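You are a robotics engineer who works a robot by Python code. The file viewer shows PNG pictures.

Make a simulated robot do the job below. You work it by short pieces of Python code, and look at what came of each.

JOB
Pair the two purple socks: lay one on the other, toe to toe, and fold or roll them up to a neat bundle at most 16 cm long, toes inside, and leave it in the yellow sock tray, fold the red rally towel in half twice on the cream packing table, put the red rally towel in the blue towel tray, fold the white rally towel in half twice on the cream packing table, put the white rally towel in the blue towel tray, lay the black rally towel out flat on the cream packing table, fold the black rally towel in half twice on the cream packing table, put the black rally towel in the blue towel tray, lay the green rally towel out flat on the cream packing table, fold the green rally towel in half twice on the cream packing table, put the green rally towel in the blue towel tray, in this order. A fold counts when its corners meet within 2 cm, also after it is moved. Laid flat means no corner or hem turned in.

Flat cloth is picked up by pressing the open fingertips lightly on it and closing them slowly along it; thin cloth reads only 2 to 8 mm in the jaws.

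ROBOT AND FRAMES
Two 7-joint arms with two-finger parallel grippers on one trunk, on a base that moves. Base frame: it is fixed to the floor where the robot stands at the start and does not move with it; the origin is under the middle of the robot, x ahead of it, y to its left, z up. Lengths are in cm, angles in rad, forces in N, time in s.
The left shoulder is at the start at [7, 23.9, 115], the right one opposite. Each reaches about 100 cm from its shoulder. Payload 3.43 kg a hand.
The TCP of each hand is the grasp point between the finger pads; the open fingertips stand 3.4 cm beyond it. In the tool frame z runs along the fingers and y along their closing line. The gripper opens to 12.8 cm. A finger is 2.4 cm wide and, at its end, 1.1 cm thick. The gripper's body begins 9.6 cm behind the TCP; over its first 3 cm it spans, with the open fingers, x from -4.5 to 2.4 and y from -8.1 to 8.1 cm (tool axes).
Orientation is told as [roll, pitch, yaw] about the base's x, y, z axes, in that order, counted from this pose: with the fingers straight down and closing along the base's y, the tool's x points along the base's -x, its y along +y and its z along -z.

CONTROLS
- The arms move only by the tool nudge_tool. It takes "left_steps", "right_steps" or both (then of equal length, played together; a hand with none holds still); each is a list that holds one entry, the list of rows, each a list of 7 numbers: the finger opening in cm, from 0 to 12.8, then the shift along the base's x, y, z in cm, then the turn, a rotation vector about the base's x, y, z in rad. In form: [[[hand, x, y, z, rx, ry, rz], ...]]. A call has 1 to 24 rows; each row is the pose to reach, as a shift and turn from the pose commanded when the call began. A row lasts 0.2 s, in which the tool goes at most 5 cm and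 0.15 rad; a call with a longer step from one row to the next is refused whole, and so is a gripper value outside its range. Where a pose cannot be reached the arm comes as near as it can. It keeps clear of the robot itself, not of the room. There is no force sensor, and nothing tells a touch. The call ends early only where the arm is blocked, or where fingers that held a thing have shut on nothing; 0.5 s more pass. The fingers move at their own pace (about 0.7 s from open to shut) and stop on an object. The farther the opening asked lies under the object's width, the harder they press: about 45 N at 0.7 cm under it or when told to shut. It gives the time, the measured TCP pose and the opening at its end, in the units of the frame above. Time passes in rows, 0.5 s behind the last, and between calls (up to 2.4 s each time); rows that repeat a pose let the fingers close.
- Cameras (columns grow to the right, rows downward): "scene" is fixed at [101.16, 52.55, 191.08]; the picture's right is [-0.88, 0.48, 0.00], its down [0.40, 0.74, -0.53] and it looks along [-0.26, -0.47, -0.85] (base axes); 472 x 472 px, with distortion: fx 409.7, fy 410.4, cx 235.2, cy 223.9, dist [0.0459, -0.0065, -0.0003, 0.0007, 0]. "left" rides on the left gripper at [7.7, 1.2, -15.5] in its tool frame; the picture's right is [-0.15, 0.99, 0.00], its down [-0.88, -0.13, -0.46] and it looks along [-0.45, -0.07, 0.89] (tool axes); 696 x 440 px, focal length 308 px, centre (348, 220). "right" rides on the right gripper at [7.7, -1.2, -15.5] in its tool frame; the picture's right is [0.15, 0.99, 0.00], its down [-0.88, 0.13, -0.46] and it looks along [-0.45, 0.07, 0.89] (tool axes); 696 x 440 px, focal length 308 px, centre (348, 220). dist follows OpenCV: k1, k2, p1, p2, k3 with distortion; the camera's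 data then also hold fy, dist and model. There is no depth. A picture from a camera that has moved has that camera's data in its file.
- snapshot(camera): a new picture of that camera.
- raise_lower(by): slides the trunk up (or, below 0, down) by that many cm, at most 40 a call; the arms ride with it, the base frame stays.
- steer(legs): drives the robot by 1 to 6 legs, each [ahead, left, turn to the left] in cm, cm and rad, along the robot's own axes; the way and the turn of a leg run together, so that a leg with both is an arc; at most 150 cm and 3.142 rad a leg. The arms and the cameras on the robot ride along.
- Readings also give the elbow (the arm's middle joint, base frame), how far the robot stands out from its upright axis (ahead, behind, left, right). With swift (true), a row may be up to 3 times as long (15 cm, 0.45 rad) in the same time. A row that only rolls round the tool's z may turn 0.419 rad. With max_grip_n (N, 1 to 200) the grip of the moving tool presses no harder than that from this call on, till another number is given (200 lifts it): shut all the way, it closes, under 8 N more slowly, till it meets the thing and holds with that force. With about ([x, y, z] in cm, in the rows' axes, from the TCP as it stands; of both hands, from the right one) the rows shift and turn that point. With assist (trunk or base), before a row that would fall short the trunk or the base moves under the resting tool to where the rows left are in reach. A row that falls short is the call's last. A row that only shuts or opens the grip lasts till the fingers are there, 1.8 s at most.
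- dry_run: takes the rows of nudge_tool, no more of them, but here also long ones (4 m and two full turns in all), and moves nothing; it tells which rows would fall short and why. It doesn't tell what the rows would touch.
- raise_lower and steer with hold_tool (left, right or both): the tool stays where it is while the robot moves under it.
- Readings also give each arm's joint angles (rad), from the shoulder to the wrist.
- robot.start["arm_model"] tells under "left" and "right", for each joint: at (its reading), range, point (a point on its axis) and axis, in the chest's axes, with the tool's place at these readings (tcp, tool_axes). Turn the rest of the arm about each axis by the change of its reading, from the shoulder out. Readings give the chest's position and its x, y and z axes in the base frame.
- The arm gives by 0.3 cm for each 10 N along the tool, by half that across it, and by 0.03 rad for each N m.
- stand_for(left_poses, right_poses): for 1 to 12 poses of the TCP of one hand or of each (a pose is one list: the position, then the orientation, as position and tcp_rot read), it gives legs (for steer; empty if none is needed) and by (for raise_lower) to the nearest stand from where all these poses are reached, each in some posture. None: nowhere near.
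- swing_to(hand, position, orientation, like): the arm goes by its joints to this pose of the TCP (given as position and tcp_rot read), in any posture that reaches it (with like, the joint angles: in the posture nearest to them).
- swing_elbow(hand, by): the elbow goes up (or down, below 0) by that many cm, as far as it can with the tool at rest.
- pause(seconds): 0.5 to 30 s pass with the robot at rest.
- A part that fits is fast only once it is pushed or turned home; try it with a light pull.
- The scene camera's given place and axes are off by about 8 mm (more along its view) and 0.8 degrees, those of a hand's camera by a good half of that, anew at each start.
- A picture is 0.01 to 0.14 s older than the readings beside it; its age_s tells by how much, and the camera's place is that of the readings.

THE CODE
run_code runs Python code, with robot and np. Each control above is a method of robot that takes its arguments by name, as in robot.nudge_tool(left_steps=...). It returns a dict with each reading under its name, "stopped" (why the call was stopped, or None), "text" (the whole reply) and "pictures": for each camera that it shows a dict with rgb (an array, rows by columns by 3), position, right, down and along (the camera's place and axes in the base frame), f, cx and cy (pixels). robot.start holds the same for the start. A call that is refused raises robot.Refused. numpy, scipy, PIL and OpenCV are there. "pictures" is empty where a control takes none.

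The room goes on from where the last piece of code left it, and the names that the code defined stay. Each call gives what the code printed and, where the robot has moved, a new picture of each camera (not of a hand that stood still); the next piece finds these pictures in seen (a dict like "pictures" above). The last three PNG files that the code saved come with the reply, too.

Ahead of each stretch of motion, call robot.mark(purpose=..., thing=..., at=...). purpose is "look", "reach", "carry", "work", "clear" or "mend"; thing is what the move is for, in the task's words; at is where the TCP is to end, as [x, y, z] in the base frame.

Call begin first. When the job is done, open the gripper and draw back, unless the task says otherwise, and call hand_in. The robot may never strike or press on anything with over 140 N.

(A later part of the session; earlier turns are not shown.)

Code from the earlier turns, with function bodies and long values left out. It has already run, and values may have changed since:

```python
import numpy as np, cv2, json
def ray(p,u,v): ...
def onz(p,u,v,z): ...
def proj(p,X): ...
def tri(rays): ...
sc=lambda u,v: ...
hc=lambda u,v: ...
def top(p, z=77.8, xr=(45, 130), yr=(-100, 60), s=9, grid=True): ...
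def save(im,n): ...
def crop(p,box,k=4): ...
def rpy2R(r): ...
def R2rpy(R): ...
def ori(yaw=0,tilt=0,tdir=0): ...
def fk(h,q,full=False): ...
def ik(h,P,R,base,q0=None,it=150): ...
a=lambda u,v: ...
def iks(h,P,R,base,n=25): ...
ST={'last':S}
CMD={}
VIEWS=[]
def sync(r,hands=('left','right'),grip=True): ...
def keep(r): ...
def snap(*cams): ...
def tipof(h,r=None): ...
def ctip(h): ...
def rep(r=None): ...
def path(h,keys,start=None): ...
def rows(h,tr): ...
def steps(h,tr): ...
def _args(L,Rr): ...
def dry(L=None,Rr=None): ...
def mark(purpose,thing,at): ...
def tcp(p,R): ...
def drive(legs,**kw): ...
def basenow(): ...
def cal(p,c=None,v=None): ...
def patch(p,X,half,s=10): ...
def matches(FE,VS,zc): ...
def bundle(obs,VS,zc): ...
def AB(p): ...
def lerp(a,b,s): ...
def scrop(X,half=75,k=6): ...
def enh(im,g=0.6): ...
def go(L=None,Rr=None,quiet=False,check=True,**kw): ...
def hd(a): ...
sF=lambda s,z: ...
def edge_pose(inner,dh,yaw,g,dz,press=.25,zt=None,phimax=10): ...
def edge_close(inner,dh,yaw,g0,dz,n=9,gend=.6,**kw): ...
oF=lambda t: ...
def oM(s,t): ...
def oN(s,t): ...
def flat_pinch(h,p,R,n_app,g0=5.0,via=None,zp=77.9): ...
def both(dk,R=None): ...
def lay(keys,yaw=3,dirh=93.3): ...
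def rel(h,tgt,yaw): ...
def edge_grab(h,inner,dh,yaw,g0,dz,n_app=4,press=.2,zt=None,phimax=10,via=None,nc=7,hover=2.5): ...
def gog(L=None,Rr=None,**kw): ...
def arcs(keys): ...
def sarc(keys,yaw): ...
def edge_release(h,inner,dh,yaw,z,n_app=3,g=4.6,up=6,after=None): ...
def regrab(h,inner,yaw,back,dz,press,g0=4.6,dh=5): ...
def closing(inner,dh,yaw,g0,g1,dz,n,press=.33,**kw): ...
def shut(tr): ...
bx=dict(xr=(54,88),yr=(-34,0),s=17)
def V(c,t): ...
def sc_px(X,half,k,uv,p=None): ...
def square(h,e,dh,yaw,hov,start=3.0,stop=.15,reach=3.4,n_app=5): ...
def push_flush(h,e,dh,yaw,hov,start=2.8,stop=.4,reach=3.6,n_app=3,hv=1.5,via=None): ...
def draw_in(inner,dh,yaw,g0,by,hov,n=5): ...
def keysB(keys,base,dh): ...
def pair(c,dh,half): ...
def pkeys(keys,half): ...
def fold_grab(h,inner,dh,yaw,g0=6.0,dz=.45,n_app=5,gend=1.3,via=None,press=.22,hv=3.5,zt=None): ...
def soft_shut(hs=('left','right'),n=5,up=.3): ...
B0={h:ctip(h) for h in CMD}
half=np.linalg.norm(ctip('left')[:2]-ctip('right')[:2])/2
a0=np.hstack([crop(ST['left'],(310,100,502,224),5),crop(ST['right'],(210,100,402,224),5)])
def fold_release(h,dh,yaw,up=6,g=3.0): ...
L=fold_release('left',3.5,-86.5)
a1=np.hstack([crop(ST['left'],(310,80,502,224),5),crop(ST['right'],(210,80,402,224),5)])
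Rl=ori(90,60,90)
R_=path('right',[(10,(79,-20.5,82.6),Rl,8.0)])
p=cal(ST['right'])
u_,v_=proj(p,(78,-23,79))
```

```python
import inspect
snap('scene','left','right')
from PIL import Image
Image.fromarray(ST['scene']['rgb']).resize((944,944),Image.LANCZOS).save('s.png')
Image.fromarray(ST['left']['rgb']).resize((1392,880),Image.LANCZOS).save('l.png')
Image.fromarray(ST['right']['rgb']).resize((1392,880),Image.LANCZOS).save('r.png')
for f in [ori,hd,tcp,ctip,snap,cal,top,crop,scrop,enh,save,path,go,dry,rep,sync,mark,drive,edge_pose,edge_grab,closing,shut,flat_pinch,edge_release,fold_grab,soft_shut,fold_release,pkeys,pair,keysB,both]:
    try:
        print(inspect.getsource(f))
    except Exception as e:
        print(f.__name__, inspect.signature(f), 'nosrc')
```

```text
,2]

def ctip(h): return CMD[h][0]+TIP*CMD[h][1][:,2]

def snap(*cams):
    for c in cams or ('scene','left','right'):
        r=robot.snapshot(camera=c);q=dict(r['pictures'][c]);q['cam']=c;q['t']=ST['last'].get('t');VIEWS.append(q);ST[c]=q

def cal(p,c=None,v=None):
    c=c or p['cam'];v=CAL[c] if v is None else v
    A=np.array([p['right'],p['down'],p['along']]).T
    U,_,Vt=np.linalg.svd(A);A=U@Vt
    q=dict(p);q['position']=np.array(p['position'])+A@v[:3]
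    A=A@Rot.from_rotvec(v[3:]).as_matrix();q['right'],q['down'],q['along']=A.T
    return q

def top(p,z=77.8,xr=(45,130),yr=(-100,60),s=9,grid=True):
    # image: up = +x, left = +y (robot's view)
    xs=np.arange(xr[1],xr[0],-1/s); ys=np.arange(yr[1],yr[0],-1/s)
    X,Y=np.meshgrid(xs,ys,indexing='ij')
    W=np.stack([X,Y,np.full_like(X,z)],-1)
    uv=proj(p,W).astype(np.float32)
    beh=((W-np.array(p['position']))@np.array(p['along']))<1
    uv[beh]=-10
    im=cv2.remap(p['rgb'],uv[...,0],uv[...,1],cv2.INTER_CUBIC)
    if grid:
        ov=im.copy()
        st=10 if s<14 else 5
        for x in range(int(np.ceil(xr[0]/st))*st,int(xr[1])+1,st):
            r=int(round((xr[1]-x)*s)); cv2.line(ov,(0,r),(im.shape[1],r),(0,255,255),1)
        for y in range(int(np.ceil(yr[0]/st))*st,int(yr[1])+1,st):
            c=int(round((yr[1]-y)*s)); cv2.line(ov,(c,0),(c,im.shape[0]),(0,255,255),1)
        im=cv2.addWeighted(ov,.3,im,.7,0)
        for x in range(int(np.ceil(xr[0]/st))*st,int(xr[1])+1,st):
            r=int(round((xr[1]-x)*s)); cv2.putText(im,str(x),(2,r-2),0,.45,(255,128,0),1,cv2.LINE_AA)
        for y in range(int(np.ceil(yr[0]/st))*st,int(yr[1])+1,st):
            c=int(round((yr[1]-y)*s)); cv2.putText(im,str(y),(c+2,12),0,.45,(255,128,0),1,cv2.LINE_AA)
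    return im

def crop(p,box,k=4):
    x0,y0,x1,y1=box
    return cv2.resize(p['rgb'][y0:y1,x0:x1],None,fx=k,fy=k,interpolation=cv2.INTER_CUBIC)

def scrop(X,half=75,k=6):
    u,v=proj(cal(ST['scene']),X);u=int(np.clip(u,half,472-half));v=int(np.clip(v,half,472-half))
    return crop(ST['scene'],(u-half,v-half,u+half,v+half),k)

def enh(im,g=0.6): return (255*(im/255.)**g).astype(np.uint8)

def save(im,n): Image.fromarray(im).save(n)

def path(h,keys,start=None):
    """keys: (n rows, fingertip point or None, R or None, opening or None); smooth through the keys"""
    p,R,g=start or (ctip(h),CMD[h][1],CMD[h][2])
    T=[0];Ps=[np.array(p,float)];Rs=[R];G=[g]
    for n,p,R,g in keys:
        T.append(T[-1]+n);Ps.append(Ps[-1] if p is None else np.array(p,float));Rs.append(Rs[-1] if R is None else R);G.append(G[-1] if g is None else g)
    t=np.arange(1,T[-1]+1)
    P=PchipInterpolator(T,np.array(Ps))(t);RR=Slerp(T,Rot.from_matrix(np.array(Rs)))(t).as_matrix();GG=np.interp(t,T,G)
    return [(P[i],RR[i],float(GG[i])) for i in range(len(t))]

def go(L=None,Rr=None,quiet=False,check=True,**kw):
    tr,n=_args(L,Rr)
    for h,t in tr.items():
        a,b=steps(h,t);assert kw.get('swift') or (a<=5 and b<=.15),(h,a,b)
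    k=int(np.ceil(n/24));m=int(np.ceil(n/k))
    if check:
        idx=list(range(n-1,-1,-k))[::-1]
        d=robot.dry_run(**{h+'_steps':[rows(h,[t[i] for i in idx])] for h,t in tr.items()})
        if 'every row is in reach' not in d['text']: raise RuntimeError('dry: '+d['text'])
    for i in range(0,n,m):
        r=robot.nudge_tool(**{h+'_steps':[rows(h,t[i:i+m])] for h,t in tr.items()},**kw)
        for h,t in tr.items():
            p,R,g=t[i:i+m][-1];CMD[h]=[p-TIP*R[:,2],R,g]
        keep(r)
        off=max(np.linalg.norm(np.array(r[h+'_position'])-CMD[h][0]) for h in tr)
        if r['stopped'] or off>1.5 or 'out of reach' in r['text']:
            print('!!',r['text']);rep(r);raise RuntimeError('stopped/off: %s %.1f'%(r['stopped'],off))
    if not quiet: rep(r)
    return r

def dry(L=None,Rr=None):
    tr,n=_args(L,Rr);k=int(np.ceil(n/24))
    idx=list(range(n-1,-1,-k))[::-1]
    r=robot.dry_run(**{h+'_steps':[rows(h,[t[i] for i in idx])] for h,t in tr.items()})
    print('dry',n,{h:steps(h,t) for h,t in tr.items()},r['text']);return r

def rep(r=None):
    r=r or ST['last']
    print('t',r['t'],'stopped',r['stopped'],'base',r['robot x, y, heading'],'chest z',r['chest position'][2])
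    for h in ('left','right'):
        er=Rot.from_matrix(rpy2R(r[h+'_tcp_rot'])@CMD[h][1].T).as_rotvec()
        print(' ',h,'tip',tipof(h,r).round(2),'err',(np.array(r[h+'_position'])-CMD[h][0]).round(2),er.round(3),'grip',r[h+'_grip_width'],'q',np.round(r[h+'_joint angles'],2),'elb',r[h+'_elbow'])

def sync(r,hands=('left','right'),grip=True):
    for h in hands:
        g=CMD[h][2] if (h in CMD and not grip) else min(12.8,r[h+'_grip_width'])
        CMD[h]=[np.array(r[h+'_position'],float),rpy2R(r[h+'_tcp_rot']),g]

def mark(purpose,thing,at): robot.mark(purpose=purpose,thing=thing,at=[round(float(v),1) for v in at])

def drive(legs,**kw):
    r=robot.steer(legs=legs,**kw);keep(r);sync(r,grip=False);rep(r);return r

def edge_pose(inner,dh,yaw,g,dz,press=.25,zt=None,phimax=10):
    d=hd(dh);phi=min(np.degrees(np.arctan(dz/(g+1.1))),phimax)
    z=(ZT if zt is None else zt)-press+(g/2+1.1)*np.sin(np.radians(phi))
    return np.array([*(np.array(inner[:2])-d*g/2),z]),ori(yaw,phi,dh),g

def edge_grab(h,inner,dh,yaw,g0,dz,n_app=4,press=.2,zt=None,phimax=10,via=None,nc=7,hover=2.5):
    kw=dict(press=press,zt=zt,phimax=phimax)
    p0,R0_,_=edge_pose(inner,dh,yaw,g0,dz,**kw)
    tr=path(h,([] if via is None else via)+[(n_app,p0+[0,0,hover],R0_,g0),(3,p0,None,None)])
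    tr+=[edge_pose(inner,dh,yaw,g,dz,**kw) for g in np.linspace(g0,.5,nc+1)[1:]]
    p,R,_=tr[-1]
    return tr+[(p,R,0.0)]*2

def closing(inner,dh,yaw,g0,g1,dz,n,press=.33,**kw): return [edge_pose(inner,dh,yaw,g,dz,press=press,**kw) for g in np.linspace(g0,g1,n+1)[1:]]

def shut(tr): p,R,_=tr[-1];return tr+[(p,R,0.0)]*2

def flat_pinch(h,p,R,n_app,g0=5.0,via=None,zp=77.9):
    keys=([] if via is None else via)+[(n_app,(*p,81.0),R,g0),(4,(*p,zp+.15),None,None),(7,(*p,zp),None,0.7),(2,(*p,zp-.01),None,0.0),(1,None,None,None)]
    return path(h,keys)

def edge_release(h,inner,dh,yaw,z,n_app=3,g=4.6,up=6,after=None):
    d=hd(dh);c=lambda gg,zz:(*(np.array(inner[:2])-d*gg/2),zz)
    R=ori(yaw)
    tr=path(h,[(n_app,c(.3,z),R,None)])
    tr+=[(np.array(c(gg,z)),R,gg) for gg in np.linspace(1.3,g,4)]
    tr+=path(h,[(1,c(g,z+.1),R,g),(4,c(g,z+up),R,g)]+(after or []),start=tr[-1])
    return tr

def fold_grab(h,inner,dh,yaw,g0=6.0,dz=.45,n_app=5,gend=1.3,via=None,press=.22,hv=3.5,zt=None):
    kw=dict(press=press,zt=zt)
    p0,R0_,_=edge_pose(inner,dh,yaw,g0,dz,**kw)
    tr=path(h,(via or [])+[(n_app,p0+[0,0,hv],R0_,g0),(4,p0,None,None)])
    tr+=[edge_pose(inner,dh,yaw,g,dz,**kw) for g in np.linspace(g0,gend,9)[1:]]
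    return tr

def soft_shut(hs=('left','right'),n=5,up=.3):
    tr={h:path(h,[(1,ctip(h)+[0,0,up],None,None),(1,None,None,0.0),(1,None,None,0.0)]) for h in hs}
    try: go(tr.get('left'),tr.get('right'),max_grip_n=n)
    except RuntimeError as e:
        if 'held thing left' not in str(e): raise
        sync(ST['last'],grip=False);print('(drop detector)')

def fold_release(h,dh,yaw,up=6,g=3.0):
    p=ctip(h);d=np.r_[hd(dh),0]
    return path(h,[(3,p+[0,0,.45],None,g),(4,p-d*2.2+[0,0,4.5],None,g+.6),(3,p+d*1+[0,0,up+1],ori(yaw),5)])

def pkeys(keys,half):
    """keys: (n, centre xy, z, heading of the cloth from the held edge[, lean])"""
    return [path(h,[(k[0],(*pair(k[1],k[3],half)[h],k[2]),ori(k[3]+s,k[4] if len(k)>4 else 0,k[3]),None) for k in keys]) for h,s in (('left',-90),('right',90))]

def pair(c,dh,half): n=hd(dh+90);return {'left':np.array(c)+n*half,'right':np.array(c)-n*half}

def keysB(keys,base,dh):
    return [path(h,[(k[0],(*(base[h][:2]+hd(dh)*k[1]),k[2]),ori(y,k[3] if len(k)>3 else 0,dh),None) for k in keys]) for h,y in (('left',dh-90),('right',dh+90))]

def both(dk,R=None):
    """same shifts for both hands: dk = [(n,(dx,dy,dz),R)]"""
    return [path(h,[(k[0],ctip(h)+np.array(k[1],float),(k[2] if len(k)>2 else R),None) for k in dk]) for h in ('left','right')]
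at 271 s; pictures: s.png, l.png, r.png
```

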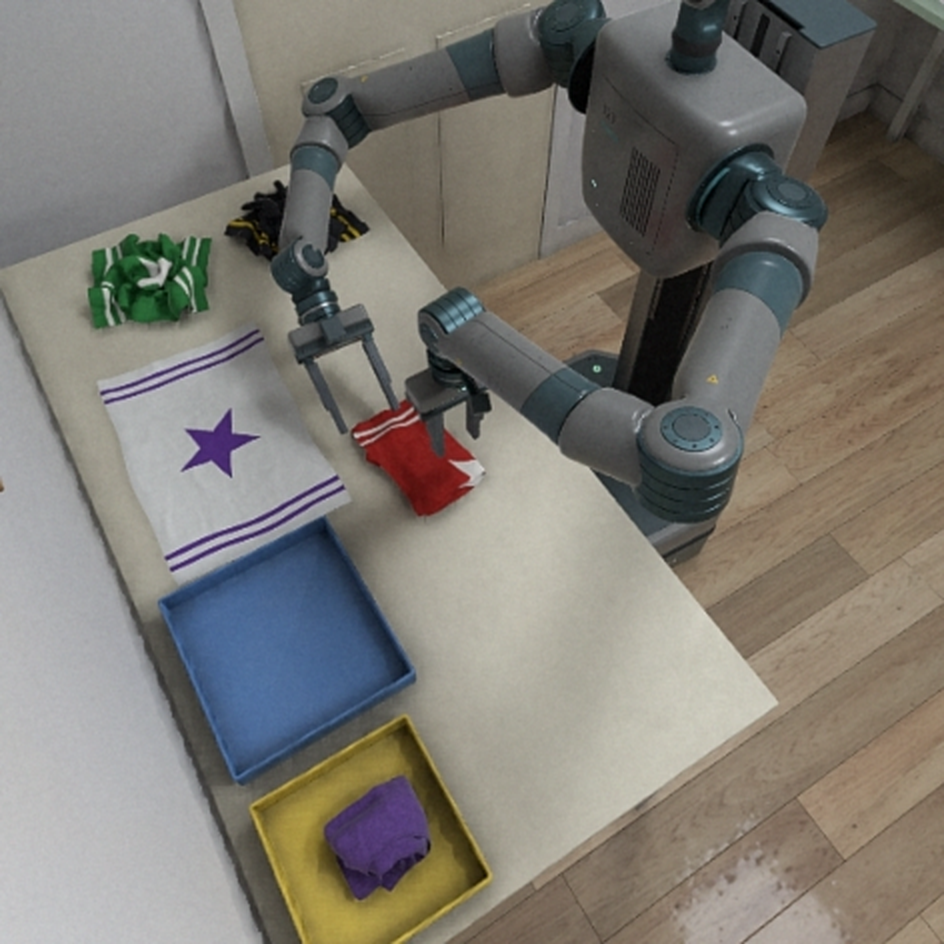

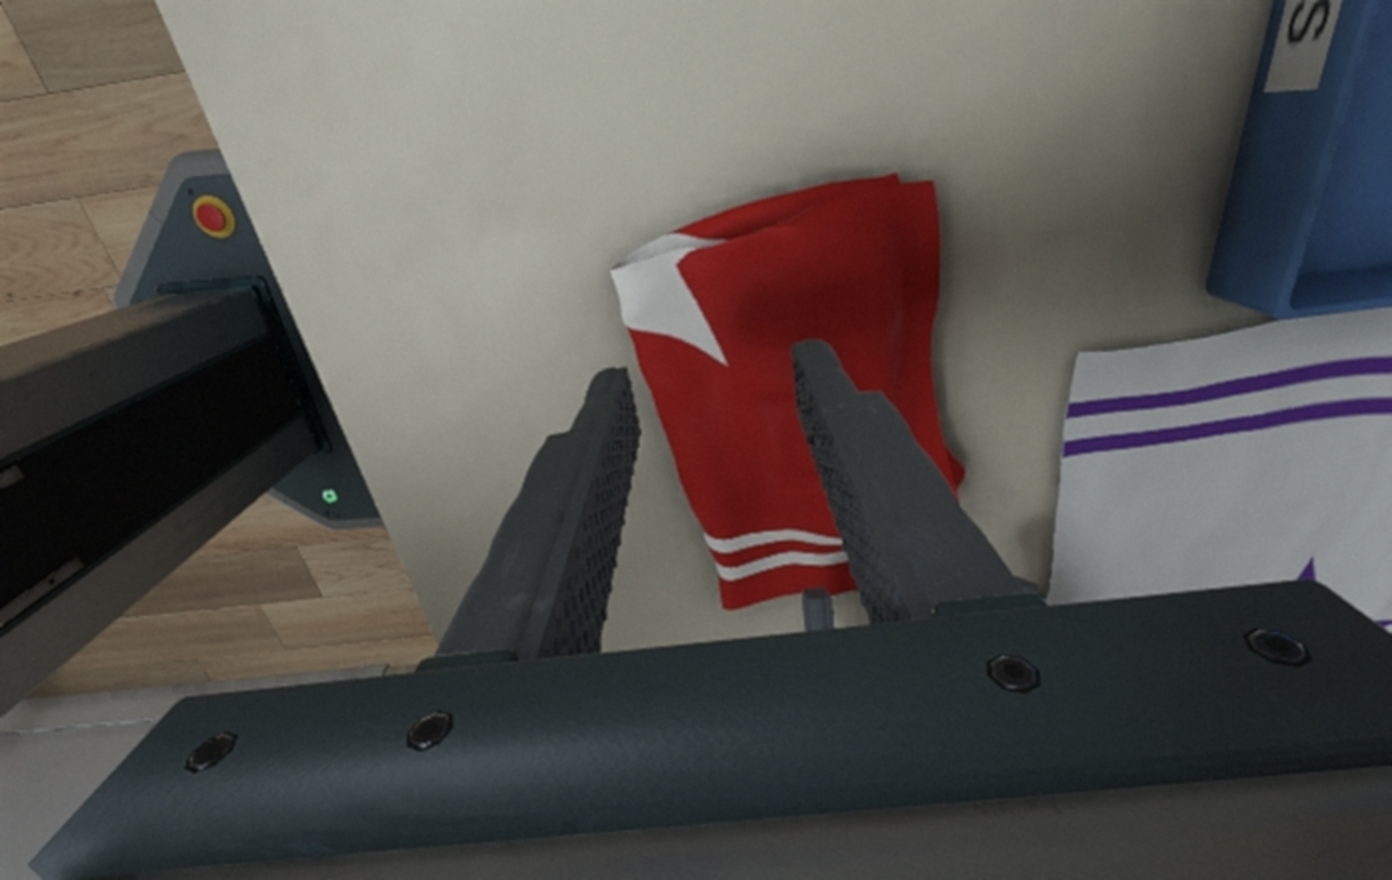

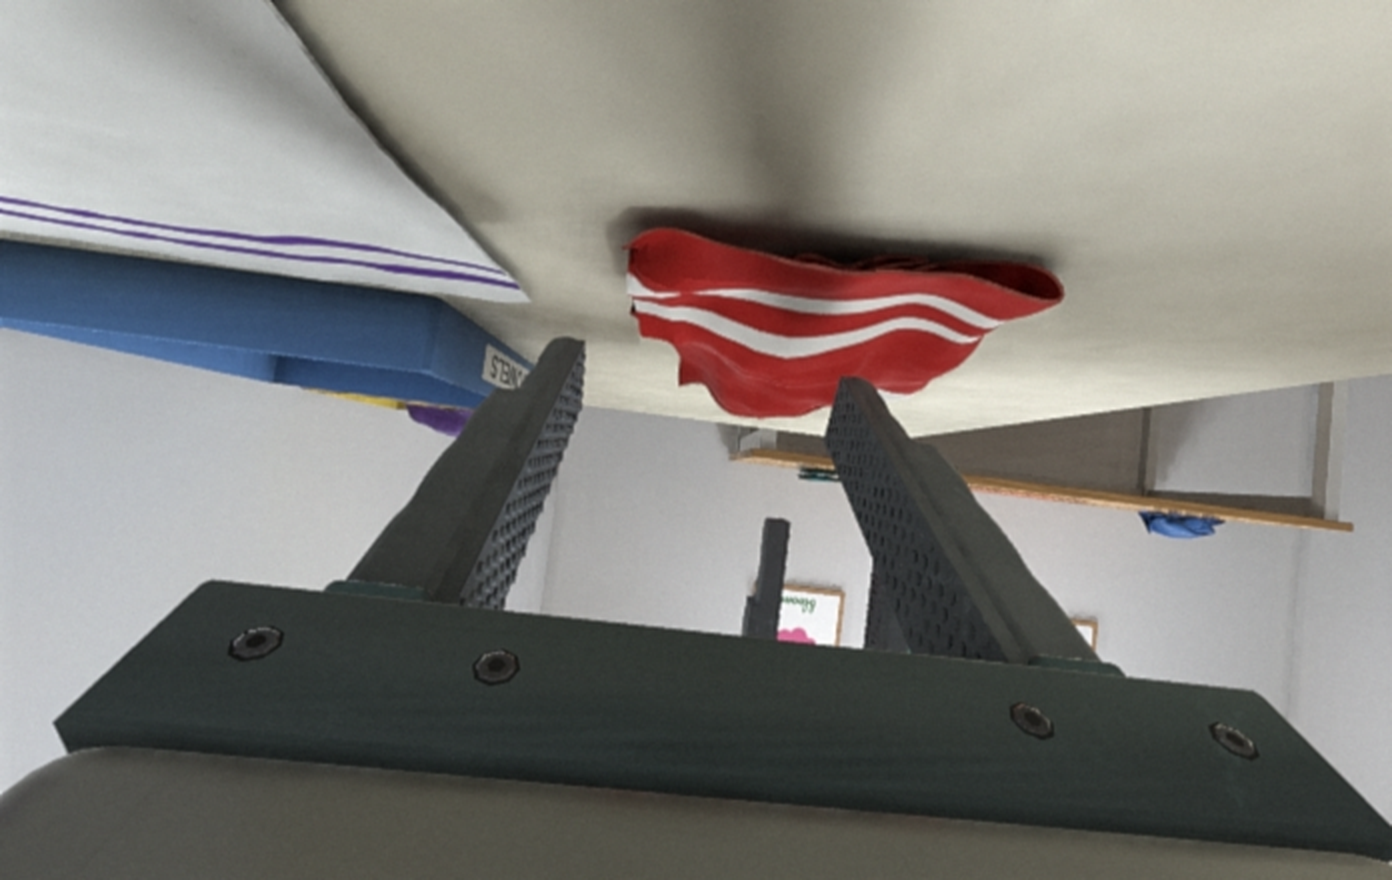

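```python
save(np.rot90(enh(crop(ST['right'],(290,90,550,230),6)),2).copy(),'a.png')
save(top(cal(ST['scene']),78.3,xr=(50,125),yr=(-100,30),s=10),'b.png')
```

```text
at 271 s; pictures: a.png, b.png
```

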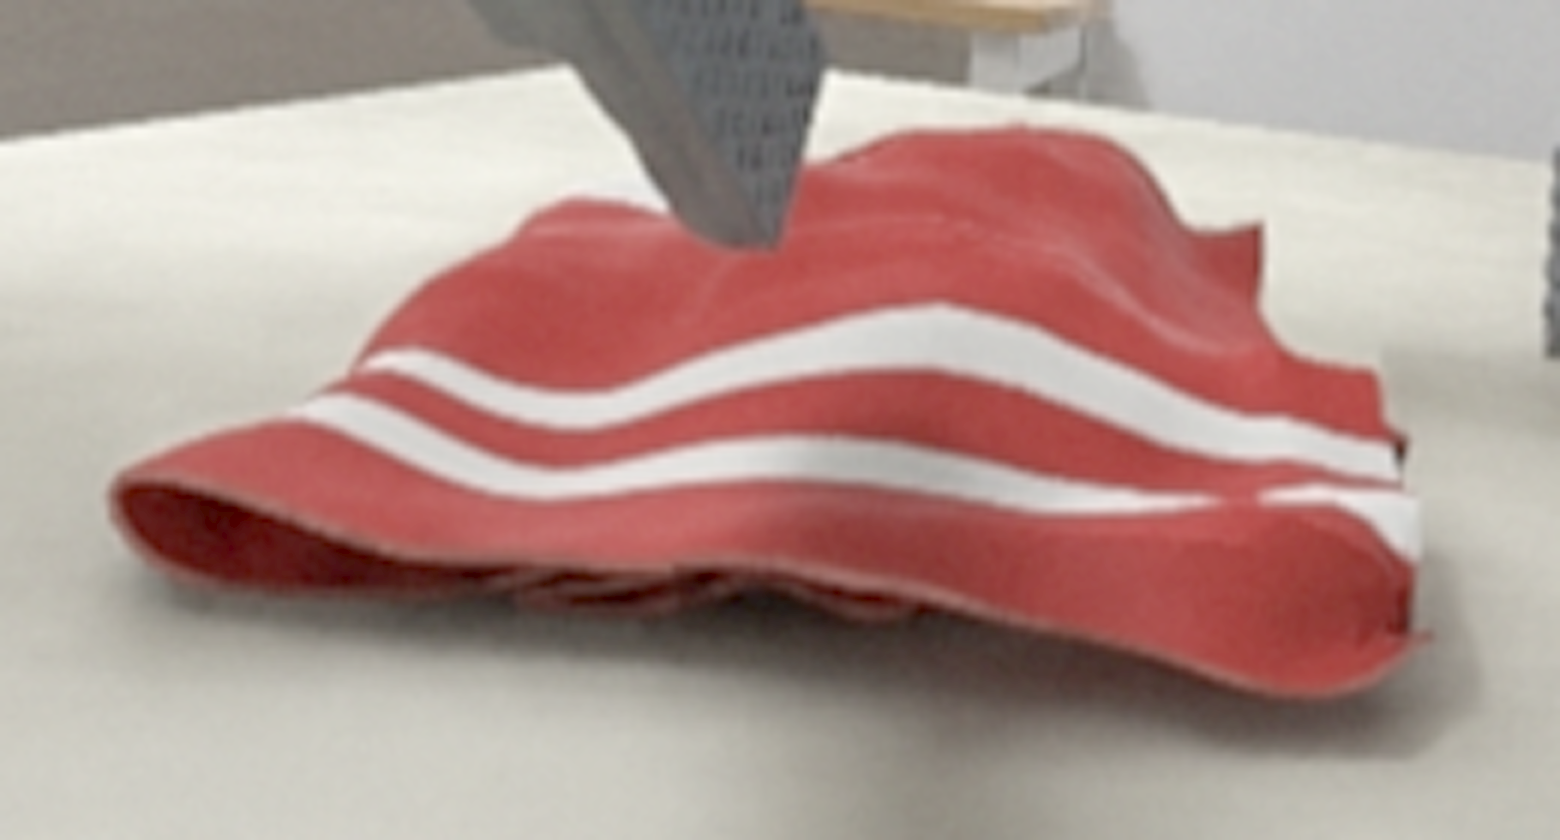

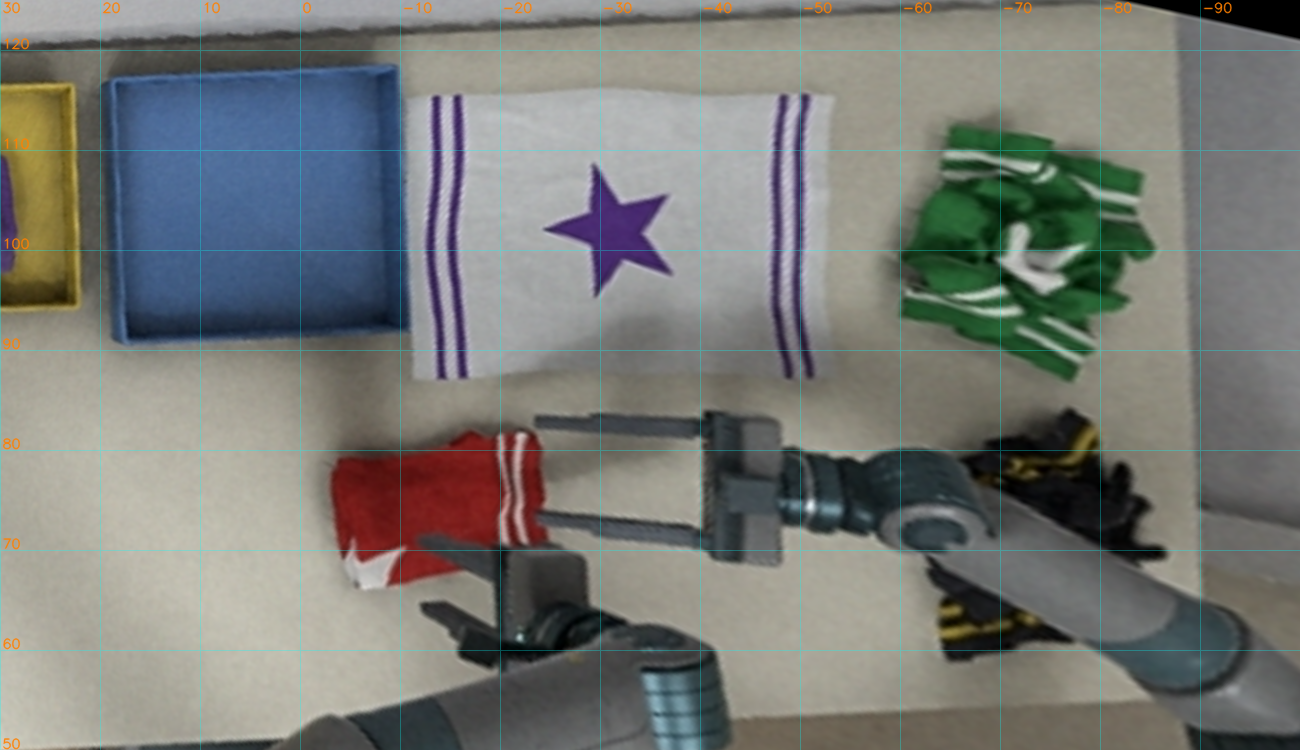

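```python
ts=sorted(set(v['t'] for v in VIEWS if v['t'] is not None))
print(ts)
sel=ts[-12:]
ims=[]
for t in sel:
    try:
        p=V('scene',t);u,v=proj(p,(73,-14,81));u=int(u);v=int(v)
        im=enh(crop(p,(u-50,v-50,u+50,v+50),4),.8).copy();cv2.putText(im,str(t),(5,20),0,.7,(255,255,0),2);ims.append(im)
    except Exception as e: print(t,e)
while len(ims)%4: ims.append(ims[0]*0)
save(np.vstack([np.hstack(ims[i:i+4]) for i in range(0,len(ims),4)]),'a.png')
ims=[]
for t in sel:
    try:
        p=V('right',t);im=enh(p['rgb'][:330,130:570],.7).copy();cv2.putText(im,str(t),(5,20),0,.7,(255,255,0),2);ims.append(im)
    except Exception as e: print(t,e)
while len(ims)%4: ims.append(ims[0]*0)
save(np.vstack([np.hstack(ims[i:i+4]) for i in range(0,len(ims),4)]),'b.png')
```

```text
[0.0, 2.4, 12.0, 28.4, 32.3, 36.0, 39.3, 44.7, 50.5, 52.4, 55.2, 59.5, 62.9, 66.9, 71.5, 77.0, 87.0, 90.8, 96.7, 115.1, 129.2, 136.7, 140.4, 143.3, 154.7, 158.6, 162.2, 170.8, 175.9, 180.5, 185.3, 191.4, 195.1, 202.9, 205.7, 207.0, 213.2, 220.0, 222.2, 226.7, 229.6, 234.3, 237.1, 238.5, 240.8, 242.5, 244.5, 246.6, 250.0, 252.5, 256.4, 260.4, 265.1, 268.0, 271.4]
240.8 list index out of range
242.5 list index out of range
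244.5 list index out of range
250.0 list index out of range
265.1 list index out of range
at 271 s; pictures: a.png, b.png
```

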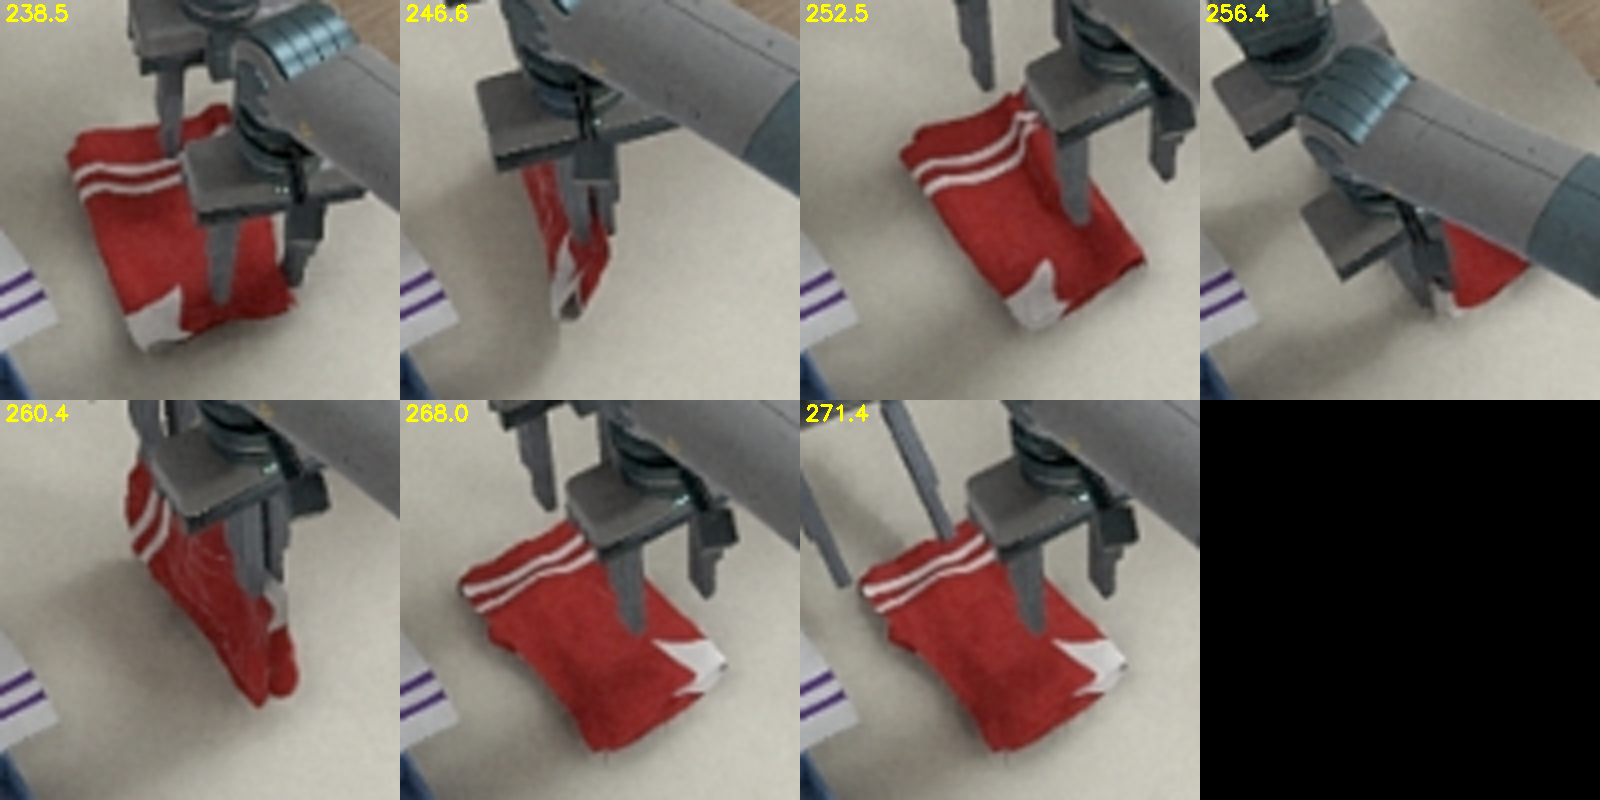

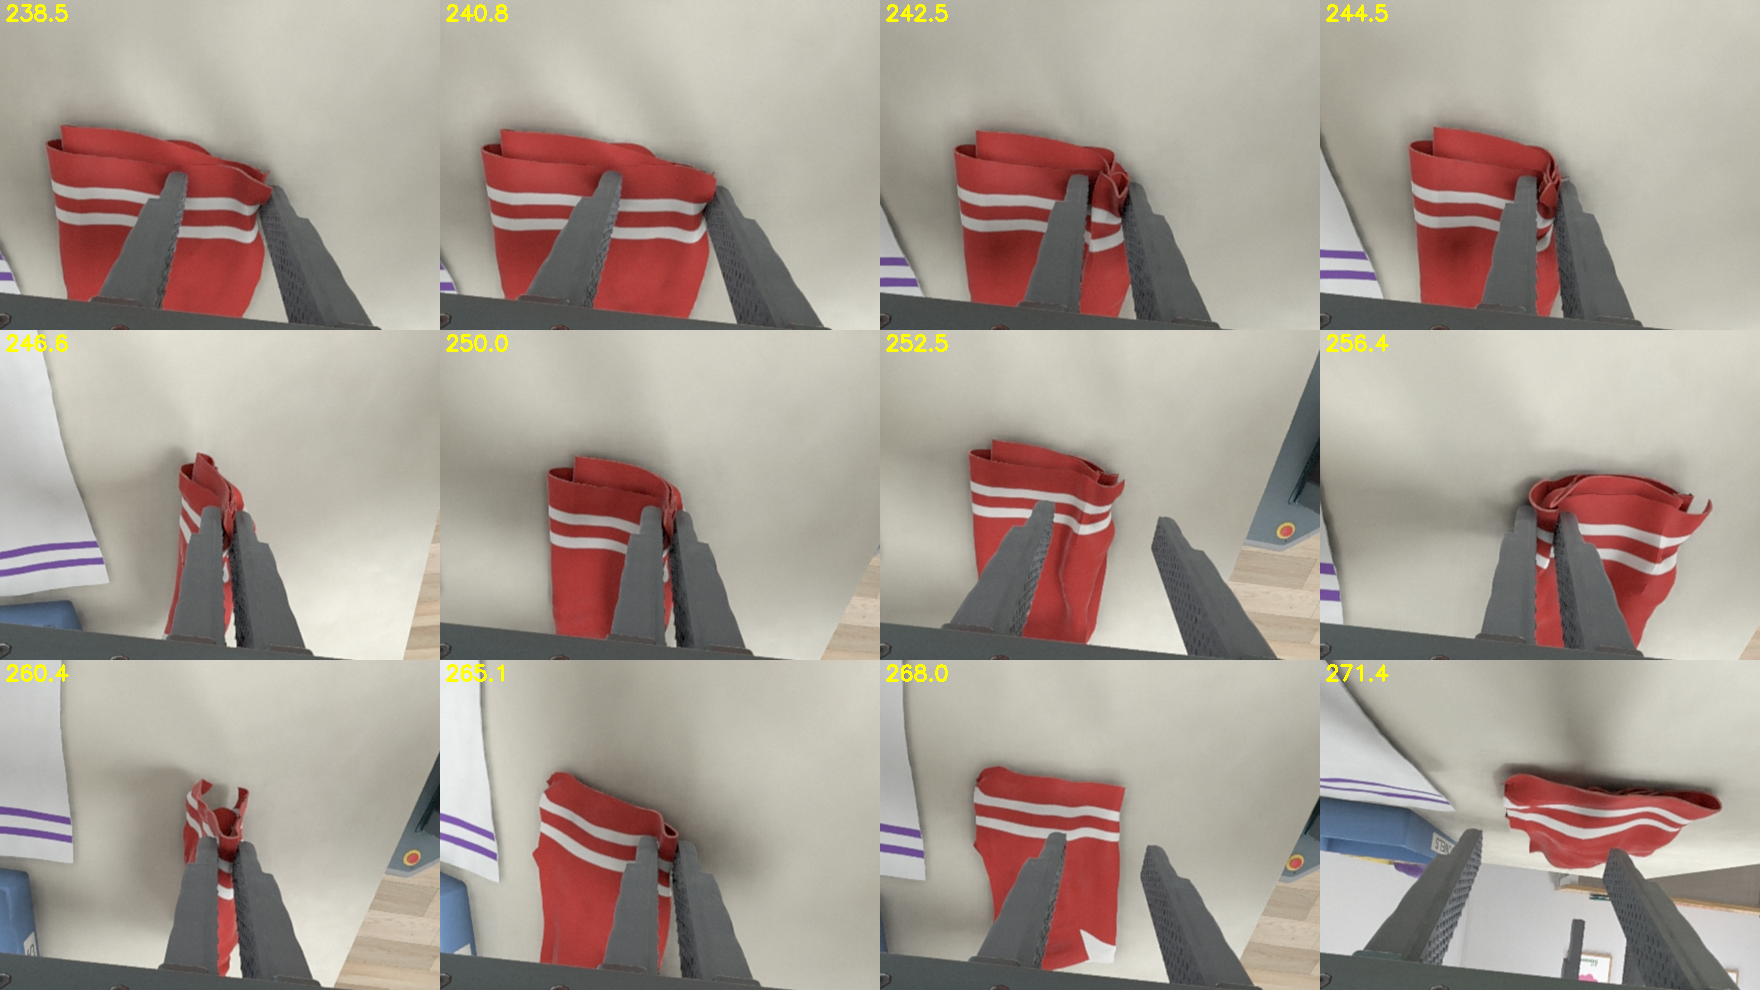

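```python
def lab(im,t): im=im.copy();cv2.putText(im,str(t),(5,20),0,.7,(255,255,0),2);return im
ims=[lab(enh(crop(V('right',252.5),(300,100,400,200),7),.6),252.5),lab(enh(crop(V('right',256.4),(440,130,540,230),7),.6),256.4),lab(enh(crop(V('right',260.4),(300,100,400,200),7),.6),260.4),lab(enh(crop(V('right',265.1),(210,100,310,200),7),.6),265.1)]
save(np.vstack([np.hstack(ims[:2]),np.hstack(ims[2:])]),'a.png')
ims=[lab(enh(crop(V('right',268.0),(200,90,320,210),7),.6),268),lab(enh(crop(V('right',271.4),(295,90,415,210),7),.5),271)]
save(np.hstack(ims),'b.png')
```

```text
at 271 s; pictures: a.png, b.png
```

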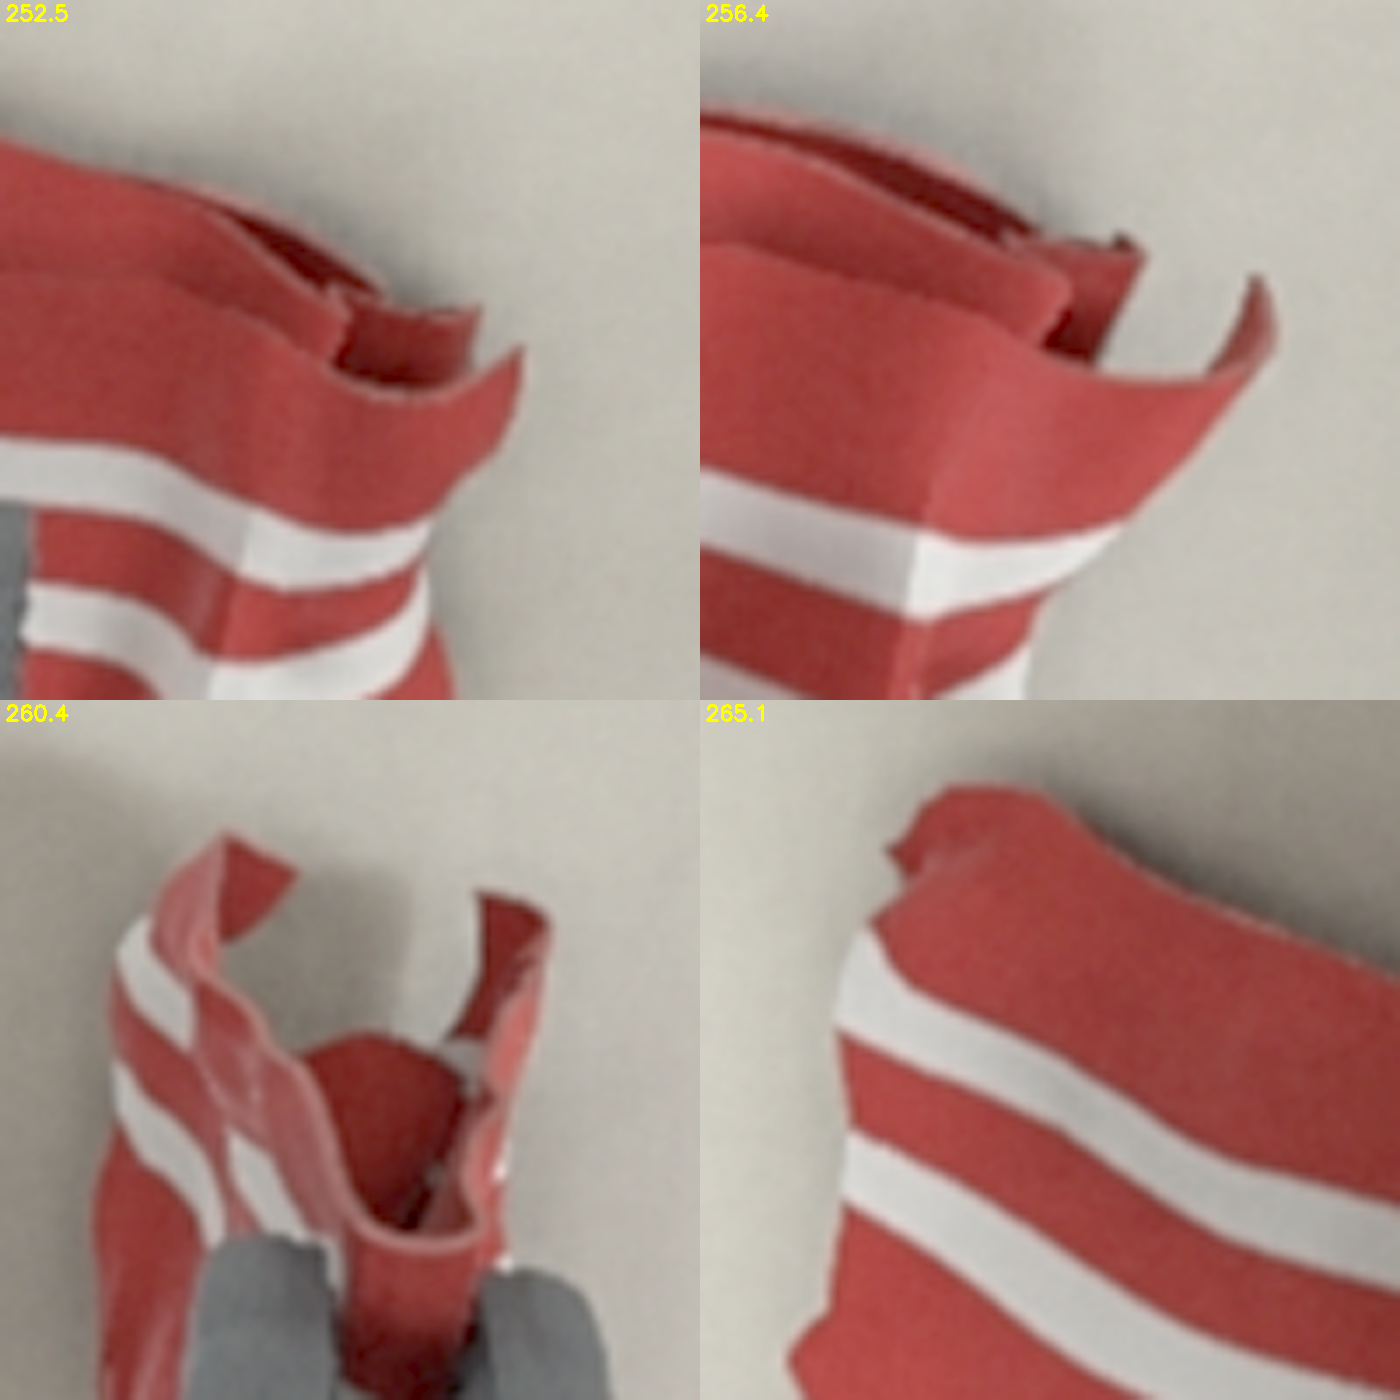

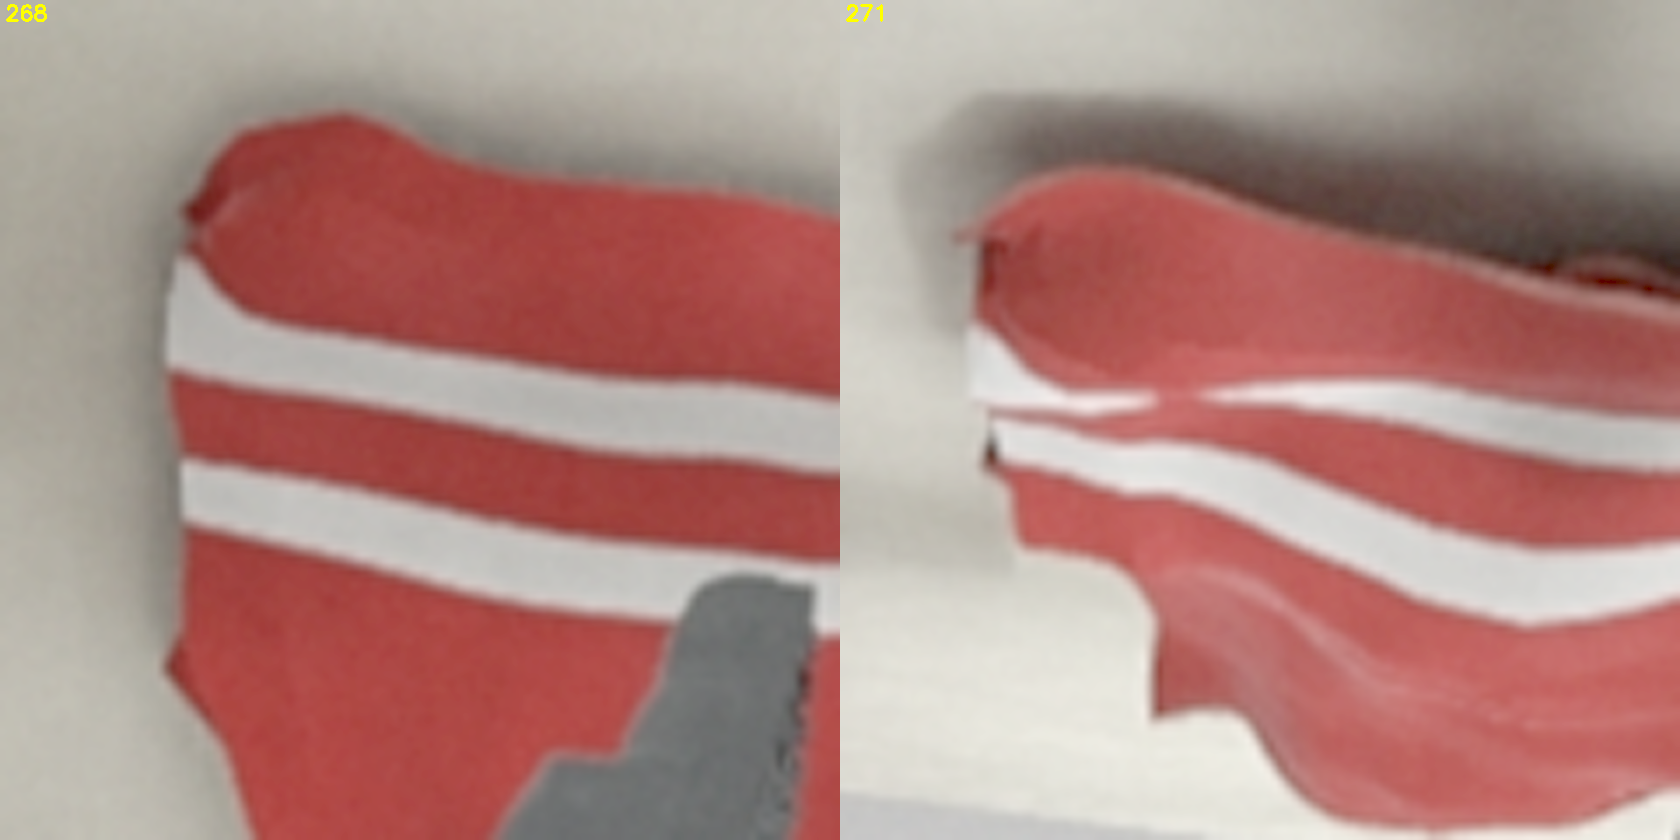

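```python
sel=[t for t in ts if 96<=t<=238]
def mont(ims,n=4):
    ims=list(ims)
    while len(ims)%n: ims.append(ims[0]*0)
    return np.vstack([np.hstack(ims[i:i+n]) for i in range(0,len(ims),n)])
for c,fn in (('right','a.png'),('left','b.png')):
    ims=[]
    for t in sel:
        try:
            p=V(c,t);ims.append(lab(enh(p['rgb'][20:340,160:540],.7),t))
        except Exception as e: pass
    save(mont(ims,5),fn)
ims=[]
for t in sel:
    try:
        p=V('scene',t);ims.append(lab(enh(top(p,78.3,xr=(50,95),yr=(-50,10),s=6,grid=False),.8),t))
    except Exception as e: pass
save(mont(ims,5),'c.png')
```

```text
at 271 s; pictures: a.png, b.png, c.png
```

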